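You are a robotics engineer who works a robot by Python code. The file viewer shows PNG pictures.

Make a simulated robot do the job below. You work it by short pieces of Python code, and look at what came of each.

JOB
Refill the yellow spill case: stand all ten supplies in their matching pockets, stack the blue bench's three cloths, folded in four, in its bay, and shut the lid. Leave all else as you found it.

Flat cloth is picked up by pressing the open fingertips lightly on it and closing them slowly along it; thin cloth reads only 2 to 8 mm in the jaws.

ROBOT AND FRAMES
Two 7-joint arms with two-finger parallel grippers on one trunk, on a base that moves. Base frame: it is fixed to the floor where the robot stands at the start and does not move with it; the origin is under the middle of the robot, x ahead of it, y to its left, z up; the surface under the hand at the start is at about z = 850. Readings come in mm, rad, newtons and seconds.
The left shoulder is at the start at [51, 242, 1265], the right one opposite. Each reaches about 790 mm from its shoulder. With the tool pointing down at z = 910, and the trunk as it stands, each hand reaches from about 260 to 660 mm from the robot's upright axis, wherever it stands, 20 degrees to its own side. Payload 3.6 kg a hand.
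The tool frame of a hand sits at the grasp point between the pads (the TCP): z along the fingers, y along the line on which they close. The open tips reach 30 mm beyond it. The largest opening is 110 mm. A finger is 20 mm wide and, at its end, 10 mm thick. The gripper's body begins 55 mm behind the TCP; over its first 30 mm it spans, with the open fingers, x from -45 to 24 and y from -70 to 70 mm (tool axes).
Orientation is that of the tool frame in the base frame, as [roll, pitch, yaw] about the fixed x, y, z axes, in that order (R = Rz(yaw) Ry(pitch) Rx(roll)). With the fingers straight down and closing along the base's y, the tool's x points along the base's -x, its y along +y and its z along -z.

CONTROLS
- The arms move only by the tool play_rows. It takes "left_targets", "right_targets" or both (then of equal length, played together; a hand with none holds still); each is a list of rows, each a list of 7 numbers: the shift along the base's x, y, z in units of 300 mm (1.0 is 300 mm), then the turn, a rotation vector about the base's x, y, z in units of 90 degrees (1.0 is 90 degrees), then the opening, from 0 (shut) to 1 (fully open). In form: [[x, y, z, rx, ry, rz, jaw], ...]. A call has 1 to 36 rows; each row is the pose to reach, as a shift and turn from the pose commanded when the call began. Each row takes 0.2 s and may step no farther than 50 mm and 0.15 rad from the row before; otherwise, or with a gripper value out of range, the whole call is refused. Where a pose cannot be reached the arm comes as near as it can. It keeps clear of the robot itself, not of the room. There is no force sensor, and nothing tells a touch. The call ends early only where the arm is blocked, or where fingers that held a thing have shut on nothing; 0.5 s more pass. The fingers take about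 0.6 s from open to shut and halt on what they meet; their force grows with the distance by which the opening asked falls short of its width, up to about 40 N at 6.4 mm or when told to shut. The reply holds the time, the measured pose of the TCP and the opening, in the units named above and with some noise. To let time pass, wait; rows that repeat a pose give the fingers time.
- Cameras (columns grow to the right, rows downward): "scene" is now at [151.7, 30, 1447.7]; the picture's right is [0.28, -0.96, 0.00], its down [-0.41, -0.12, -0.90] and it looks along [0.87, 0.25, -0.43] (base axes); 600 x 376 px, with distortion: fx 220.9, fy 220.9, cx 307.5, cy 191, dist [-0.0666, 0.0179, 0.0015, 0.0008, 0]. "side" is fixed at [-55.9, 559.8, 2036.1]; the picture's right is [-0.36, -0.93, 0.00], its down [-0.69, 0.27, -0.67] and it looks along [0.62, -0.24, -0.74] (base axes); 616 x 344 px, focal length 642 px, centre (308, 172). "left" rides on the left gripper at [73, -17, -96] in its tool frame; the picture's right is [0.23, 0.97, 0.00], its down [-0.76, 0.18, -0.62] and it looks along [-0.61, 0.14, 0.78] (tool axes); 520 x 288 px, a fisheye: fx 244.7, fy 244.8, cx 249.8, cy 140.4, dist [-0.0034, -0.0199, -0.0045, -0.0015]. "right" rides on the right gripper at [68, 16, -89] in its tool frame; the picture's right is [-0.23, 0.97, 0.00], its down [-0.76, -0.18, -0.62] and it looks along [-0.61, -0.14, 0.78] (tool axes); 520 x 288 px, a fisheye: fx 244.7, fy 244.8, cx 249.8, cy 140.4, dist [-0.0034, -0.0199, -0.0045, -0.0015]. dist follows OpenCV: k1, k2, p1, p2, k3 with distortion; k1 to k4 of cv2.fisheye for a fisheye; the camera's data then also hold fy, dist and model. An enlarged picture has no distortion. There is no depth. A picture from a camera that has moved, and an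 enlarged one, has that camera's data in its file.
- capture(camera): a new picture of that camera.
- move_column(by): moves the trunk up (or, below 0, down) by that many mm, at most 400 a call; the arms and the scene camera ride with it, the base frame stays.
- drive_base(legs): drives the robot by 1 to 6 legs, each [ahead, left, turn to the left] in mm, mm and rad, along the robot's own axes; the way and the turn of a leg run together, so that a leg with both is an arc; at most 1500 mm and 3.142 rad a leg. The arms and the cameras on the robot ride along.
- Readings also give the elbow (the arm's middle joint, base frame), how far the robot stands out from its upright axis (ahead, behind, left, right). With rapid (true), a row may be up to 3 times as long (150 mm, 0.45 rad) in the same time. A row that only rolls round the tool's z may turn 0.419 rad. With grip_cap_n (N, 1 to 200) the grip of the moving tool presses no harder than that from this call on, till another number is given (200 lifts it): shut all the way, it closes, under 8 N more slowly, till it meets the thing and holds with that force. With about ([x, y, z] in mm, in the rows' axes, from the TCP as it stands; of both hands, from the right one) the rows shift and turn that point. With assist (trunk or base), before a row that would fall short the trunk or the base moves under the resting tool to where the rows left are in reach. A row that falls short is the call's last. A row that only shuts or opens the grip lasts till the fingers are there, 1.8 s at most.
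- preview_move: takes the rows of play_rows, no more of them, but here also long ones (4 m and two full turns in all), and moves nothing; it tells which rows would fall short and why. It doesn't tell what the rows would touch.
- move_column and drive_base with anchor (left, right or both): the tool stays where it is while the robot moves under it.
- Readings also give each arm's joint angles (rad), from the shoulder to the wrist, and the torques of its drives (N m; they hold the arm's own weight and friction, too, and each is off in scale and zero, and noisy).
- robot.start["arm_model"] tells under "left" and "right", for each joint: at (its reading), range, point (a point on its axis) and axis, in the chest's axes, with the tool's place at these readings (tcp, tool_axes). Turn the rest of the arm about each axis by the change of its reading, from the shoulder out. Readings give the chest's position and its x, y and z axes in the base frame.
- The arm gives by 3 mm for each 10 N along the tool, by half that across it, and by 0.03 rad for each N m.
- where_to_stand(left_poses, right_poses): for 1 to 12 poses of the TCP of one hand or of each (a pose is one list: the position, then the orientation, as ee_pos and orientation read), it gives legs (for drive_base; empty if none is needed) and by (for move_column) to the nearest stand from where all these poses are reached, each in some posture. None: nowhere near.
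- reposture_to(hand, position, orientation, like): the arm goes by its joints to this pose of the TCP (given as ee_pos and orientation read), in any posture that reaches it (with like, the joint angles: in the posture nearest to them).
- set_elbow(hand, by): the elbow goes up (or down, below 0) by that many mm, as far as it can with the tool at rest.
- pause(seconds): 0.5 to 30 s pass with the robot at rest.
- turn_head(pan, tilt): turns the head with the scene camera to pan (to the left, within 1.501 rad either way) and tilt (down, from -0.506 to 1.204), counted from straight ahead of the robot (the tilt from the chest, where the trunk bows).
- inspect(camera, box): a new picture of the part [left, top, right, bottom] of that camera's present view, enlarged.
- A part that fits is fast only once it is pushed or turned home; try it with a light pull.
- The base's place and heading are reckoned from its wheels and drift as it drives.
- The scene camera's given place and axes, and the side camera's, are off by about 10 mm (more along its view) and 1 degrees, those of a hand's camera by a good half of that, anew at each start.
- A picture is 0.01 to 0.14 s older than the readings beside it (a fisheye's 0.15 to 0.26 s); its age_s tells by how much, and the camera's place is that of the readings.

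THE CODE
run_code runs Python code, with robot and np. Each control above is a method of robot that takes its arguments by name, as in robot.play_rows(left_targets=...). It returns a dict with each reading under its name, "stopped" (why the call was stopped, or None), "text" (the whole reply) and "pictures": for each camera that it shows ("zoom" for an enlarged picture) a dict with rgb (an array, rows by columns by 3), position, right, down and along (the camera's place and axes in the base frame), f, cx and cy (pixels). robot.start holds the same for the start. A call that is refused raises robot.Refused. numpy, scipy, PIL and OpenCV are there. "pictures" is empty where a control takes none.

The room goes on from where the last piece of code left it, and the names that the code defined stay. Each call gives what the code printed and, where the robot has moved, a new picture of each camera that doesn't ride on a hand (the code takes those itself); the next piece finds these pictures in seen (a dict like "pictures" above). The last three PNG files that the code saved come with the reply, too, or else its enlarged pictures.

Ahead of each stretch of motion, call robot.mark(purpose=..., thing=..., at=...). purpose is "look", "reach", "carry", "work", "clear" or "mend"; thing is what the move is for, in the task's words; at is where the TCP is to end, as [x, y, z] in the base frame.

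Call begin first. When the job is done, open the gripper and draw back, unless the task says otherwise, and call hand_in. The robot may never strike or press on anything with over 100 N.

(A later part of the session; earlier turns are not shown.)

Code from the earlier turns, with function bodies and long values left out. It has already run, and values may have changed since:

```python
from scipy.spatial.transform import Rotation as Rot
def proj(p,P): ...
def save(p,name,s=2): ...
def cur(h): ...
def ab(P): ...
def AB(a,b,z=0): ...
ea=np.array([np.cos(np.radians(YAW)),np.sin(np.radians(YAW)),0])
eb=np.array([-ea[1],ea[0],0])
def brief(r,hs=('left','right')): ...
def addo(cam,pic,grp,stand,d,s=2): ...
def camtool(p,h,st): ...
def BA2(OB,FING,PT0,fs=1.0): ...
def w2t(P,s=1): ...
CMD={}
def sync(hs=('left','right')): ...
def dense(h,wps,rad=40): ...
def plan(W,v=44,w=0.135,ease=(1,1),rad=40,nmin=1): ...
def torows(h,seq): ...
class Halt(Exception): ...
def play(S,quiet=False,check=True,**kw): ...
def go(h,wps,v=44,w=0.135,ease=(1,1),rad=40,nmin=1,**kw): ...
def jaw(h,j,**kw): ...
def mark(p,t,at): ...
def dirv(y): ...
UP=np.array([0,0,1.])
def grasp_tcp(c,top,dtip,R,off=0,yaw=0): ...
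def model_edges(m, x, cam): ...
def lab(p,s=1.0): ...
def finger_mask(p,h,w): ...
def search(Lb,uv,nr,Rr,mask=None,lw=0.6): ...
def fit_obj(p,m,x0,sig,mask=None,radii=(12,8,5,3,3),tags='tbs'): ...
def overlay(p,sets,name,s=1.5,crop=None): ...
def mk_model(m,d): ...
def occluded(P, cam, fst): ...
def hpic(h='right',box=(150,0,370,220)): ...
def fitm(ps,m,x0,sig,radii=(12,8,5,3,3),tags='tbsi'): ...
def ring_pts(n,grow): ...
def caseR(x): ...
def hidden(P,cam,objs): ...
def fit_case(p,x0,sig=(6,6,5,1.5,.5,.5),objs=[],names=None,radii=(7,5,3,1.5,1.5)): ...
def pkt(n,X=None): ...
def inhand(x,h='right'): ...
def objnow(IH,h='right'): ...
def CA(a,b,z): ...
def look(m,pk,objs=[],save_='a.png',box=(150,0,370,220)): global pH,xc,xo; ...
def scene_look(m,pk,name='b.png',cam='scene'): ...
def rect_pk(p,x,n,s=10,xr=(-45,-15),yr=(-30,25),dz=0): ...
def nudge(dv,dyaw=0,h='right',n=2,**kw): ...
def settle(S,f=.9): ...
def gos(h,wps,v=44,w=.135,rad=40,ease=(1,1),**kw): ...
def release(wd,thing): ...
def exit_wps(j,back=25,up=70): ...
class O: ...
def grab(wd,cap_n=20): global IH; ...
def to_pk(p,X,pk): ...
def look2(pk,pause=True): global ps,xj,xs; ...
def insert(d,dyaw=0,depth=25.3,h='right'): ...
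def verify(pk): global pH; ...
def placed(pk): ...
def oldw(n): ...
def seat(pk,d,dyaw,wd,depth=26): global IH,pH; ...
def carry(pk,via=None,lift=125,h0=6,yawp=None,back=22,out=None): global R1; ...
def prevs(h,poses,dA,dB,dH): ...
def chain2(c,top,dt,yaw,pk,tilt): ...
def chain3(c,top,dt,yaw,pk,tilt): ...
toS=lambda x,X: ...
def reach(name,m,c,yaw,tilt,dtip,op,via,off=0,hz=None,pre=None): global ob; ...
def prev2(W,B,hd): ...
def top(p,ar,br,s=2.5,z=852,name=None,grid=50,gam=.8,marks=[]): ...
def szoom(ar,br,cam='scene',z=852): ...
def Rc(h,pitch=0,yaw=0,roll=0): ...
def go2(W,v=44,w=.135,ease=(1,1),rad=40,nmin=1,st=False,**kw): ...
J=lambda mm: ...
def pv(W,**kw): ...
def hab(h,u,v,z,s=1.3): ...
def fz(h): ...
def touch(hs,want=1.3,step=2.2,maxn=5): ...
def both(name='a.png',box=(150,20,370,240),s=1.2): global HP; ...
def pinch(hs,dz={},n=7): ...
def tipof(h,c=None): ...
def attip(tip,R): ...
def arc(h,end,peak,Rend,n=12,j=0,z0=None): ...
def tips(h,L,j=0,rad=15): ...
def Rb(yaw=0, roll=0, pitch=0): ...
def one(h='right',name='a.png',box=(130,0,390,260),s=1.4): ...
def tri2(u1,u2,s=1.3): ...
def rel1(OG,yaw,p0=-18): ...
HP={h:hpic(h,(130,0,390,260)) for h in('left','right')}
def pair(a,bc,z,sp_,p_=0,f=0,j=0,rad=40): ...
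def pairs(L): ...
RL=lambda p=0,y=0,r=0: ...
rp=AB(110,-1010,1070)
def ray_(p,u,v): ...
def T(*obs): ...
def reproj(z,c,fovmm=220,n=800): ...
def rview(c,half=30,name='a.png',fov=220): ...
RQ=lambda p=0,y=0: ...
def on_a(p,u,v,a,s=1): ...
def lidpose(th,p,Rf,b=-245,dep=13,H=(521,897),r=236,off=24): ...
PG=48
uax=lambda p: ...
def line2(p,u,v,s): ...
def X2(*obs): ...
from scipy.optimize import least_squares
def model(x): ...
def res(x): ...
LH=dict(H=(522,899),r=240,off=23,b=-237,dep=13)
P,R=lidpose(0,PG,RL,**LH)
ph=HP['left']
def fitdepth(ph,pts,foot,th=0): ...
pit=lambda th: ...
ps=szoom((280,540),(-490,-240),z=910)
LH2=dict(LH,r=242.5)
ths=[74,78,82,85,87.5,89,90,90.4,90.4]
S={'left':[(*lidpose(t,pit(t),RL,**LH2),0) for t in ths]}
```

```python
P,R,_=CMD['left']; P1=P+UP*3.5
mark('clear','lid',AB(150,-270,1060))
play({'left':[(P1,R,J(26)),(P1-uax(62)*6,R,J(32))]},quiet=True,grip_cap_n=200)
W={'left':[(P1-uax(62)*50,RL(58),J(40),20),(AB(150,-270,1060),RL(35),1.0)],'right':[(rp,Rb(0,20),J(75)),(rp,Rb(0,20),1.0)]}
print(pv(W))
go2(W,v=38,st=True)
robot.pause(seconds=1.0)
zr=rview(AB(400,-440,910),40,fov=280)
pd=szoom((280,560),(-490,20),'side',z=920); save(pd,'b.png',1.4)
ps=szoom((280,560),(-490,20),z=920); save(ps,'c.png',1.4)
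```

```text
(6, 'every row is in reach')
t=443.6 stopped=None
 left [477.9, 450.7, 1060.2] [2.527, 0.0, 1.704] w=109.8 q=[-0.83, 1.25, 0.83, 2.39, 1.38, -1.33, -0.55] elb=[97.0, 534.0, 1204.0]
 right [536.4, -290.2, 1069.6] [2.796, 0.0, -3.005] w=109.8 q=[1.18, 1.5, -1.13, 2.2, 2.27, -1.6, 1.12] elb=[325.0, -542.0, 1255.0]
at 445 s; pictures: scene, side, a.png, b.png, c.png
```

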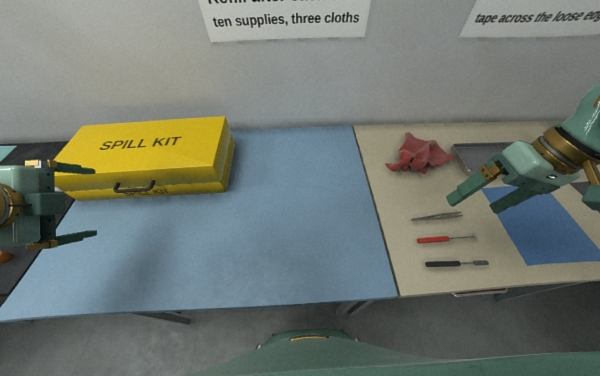

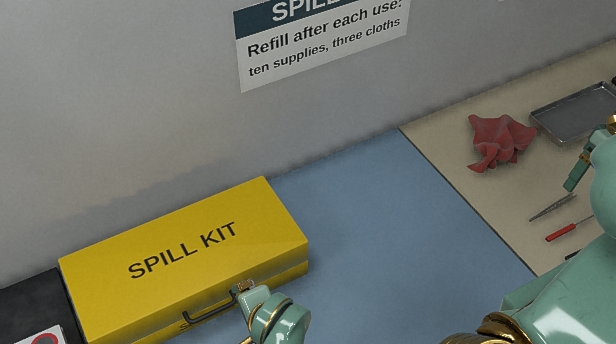

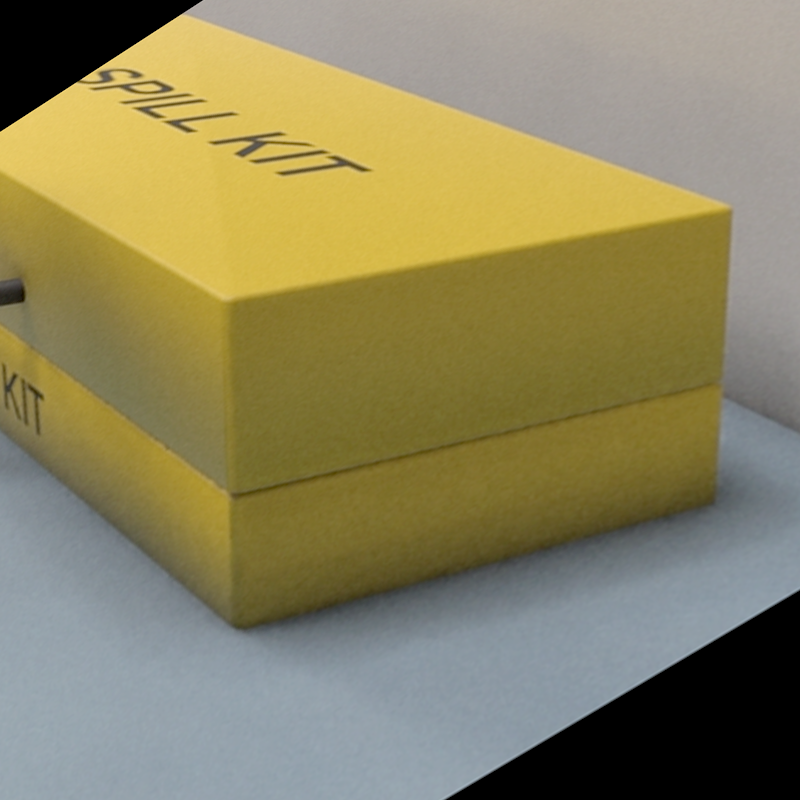

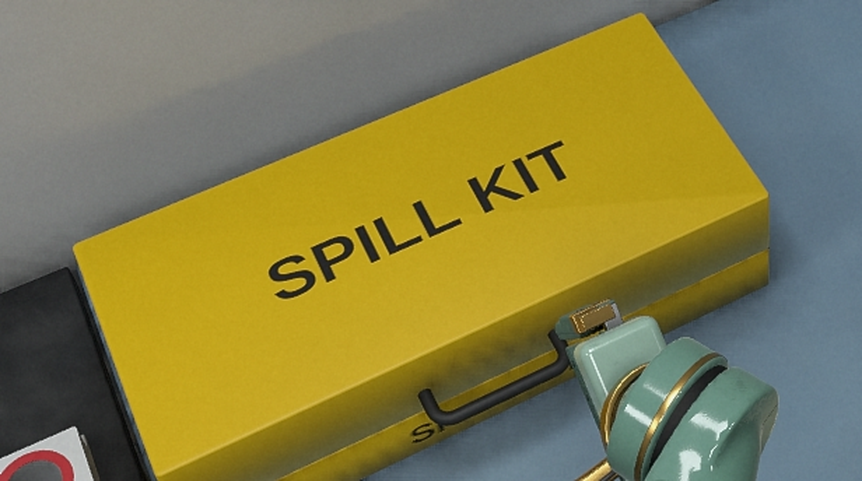

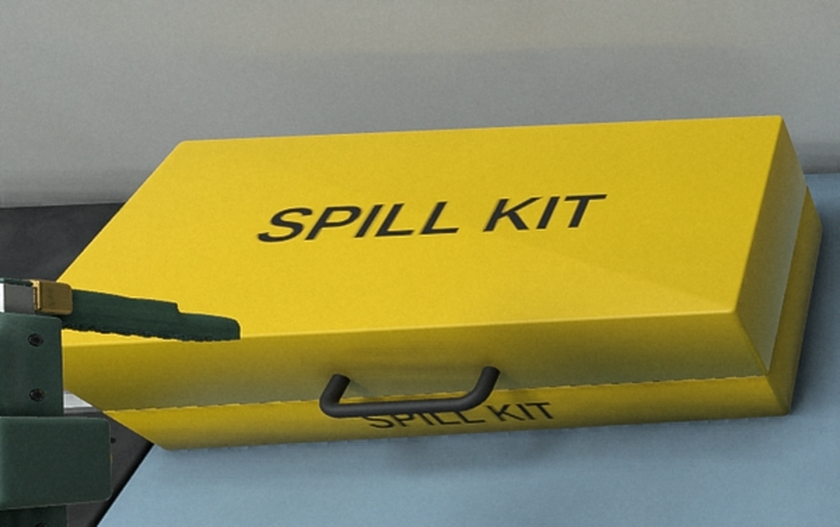

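Request:
hand_in()

```text
Handed in.
```

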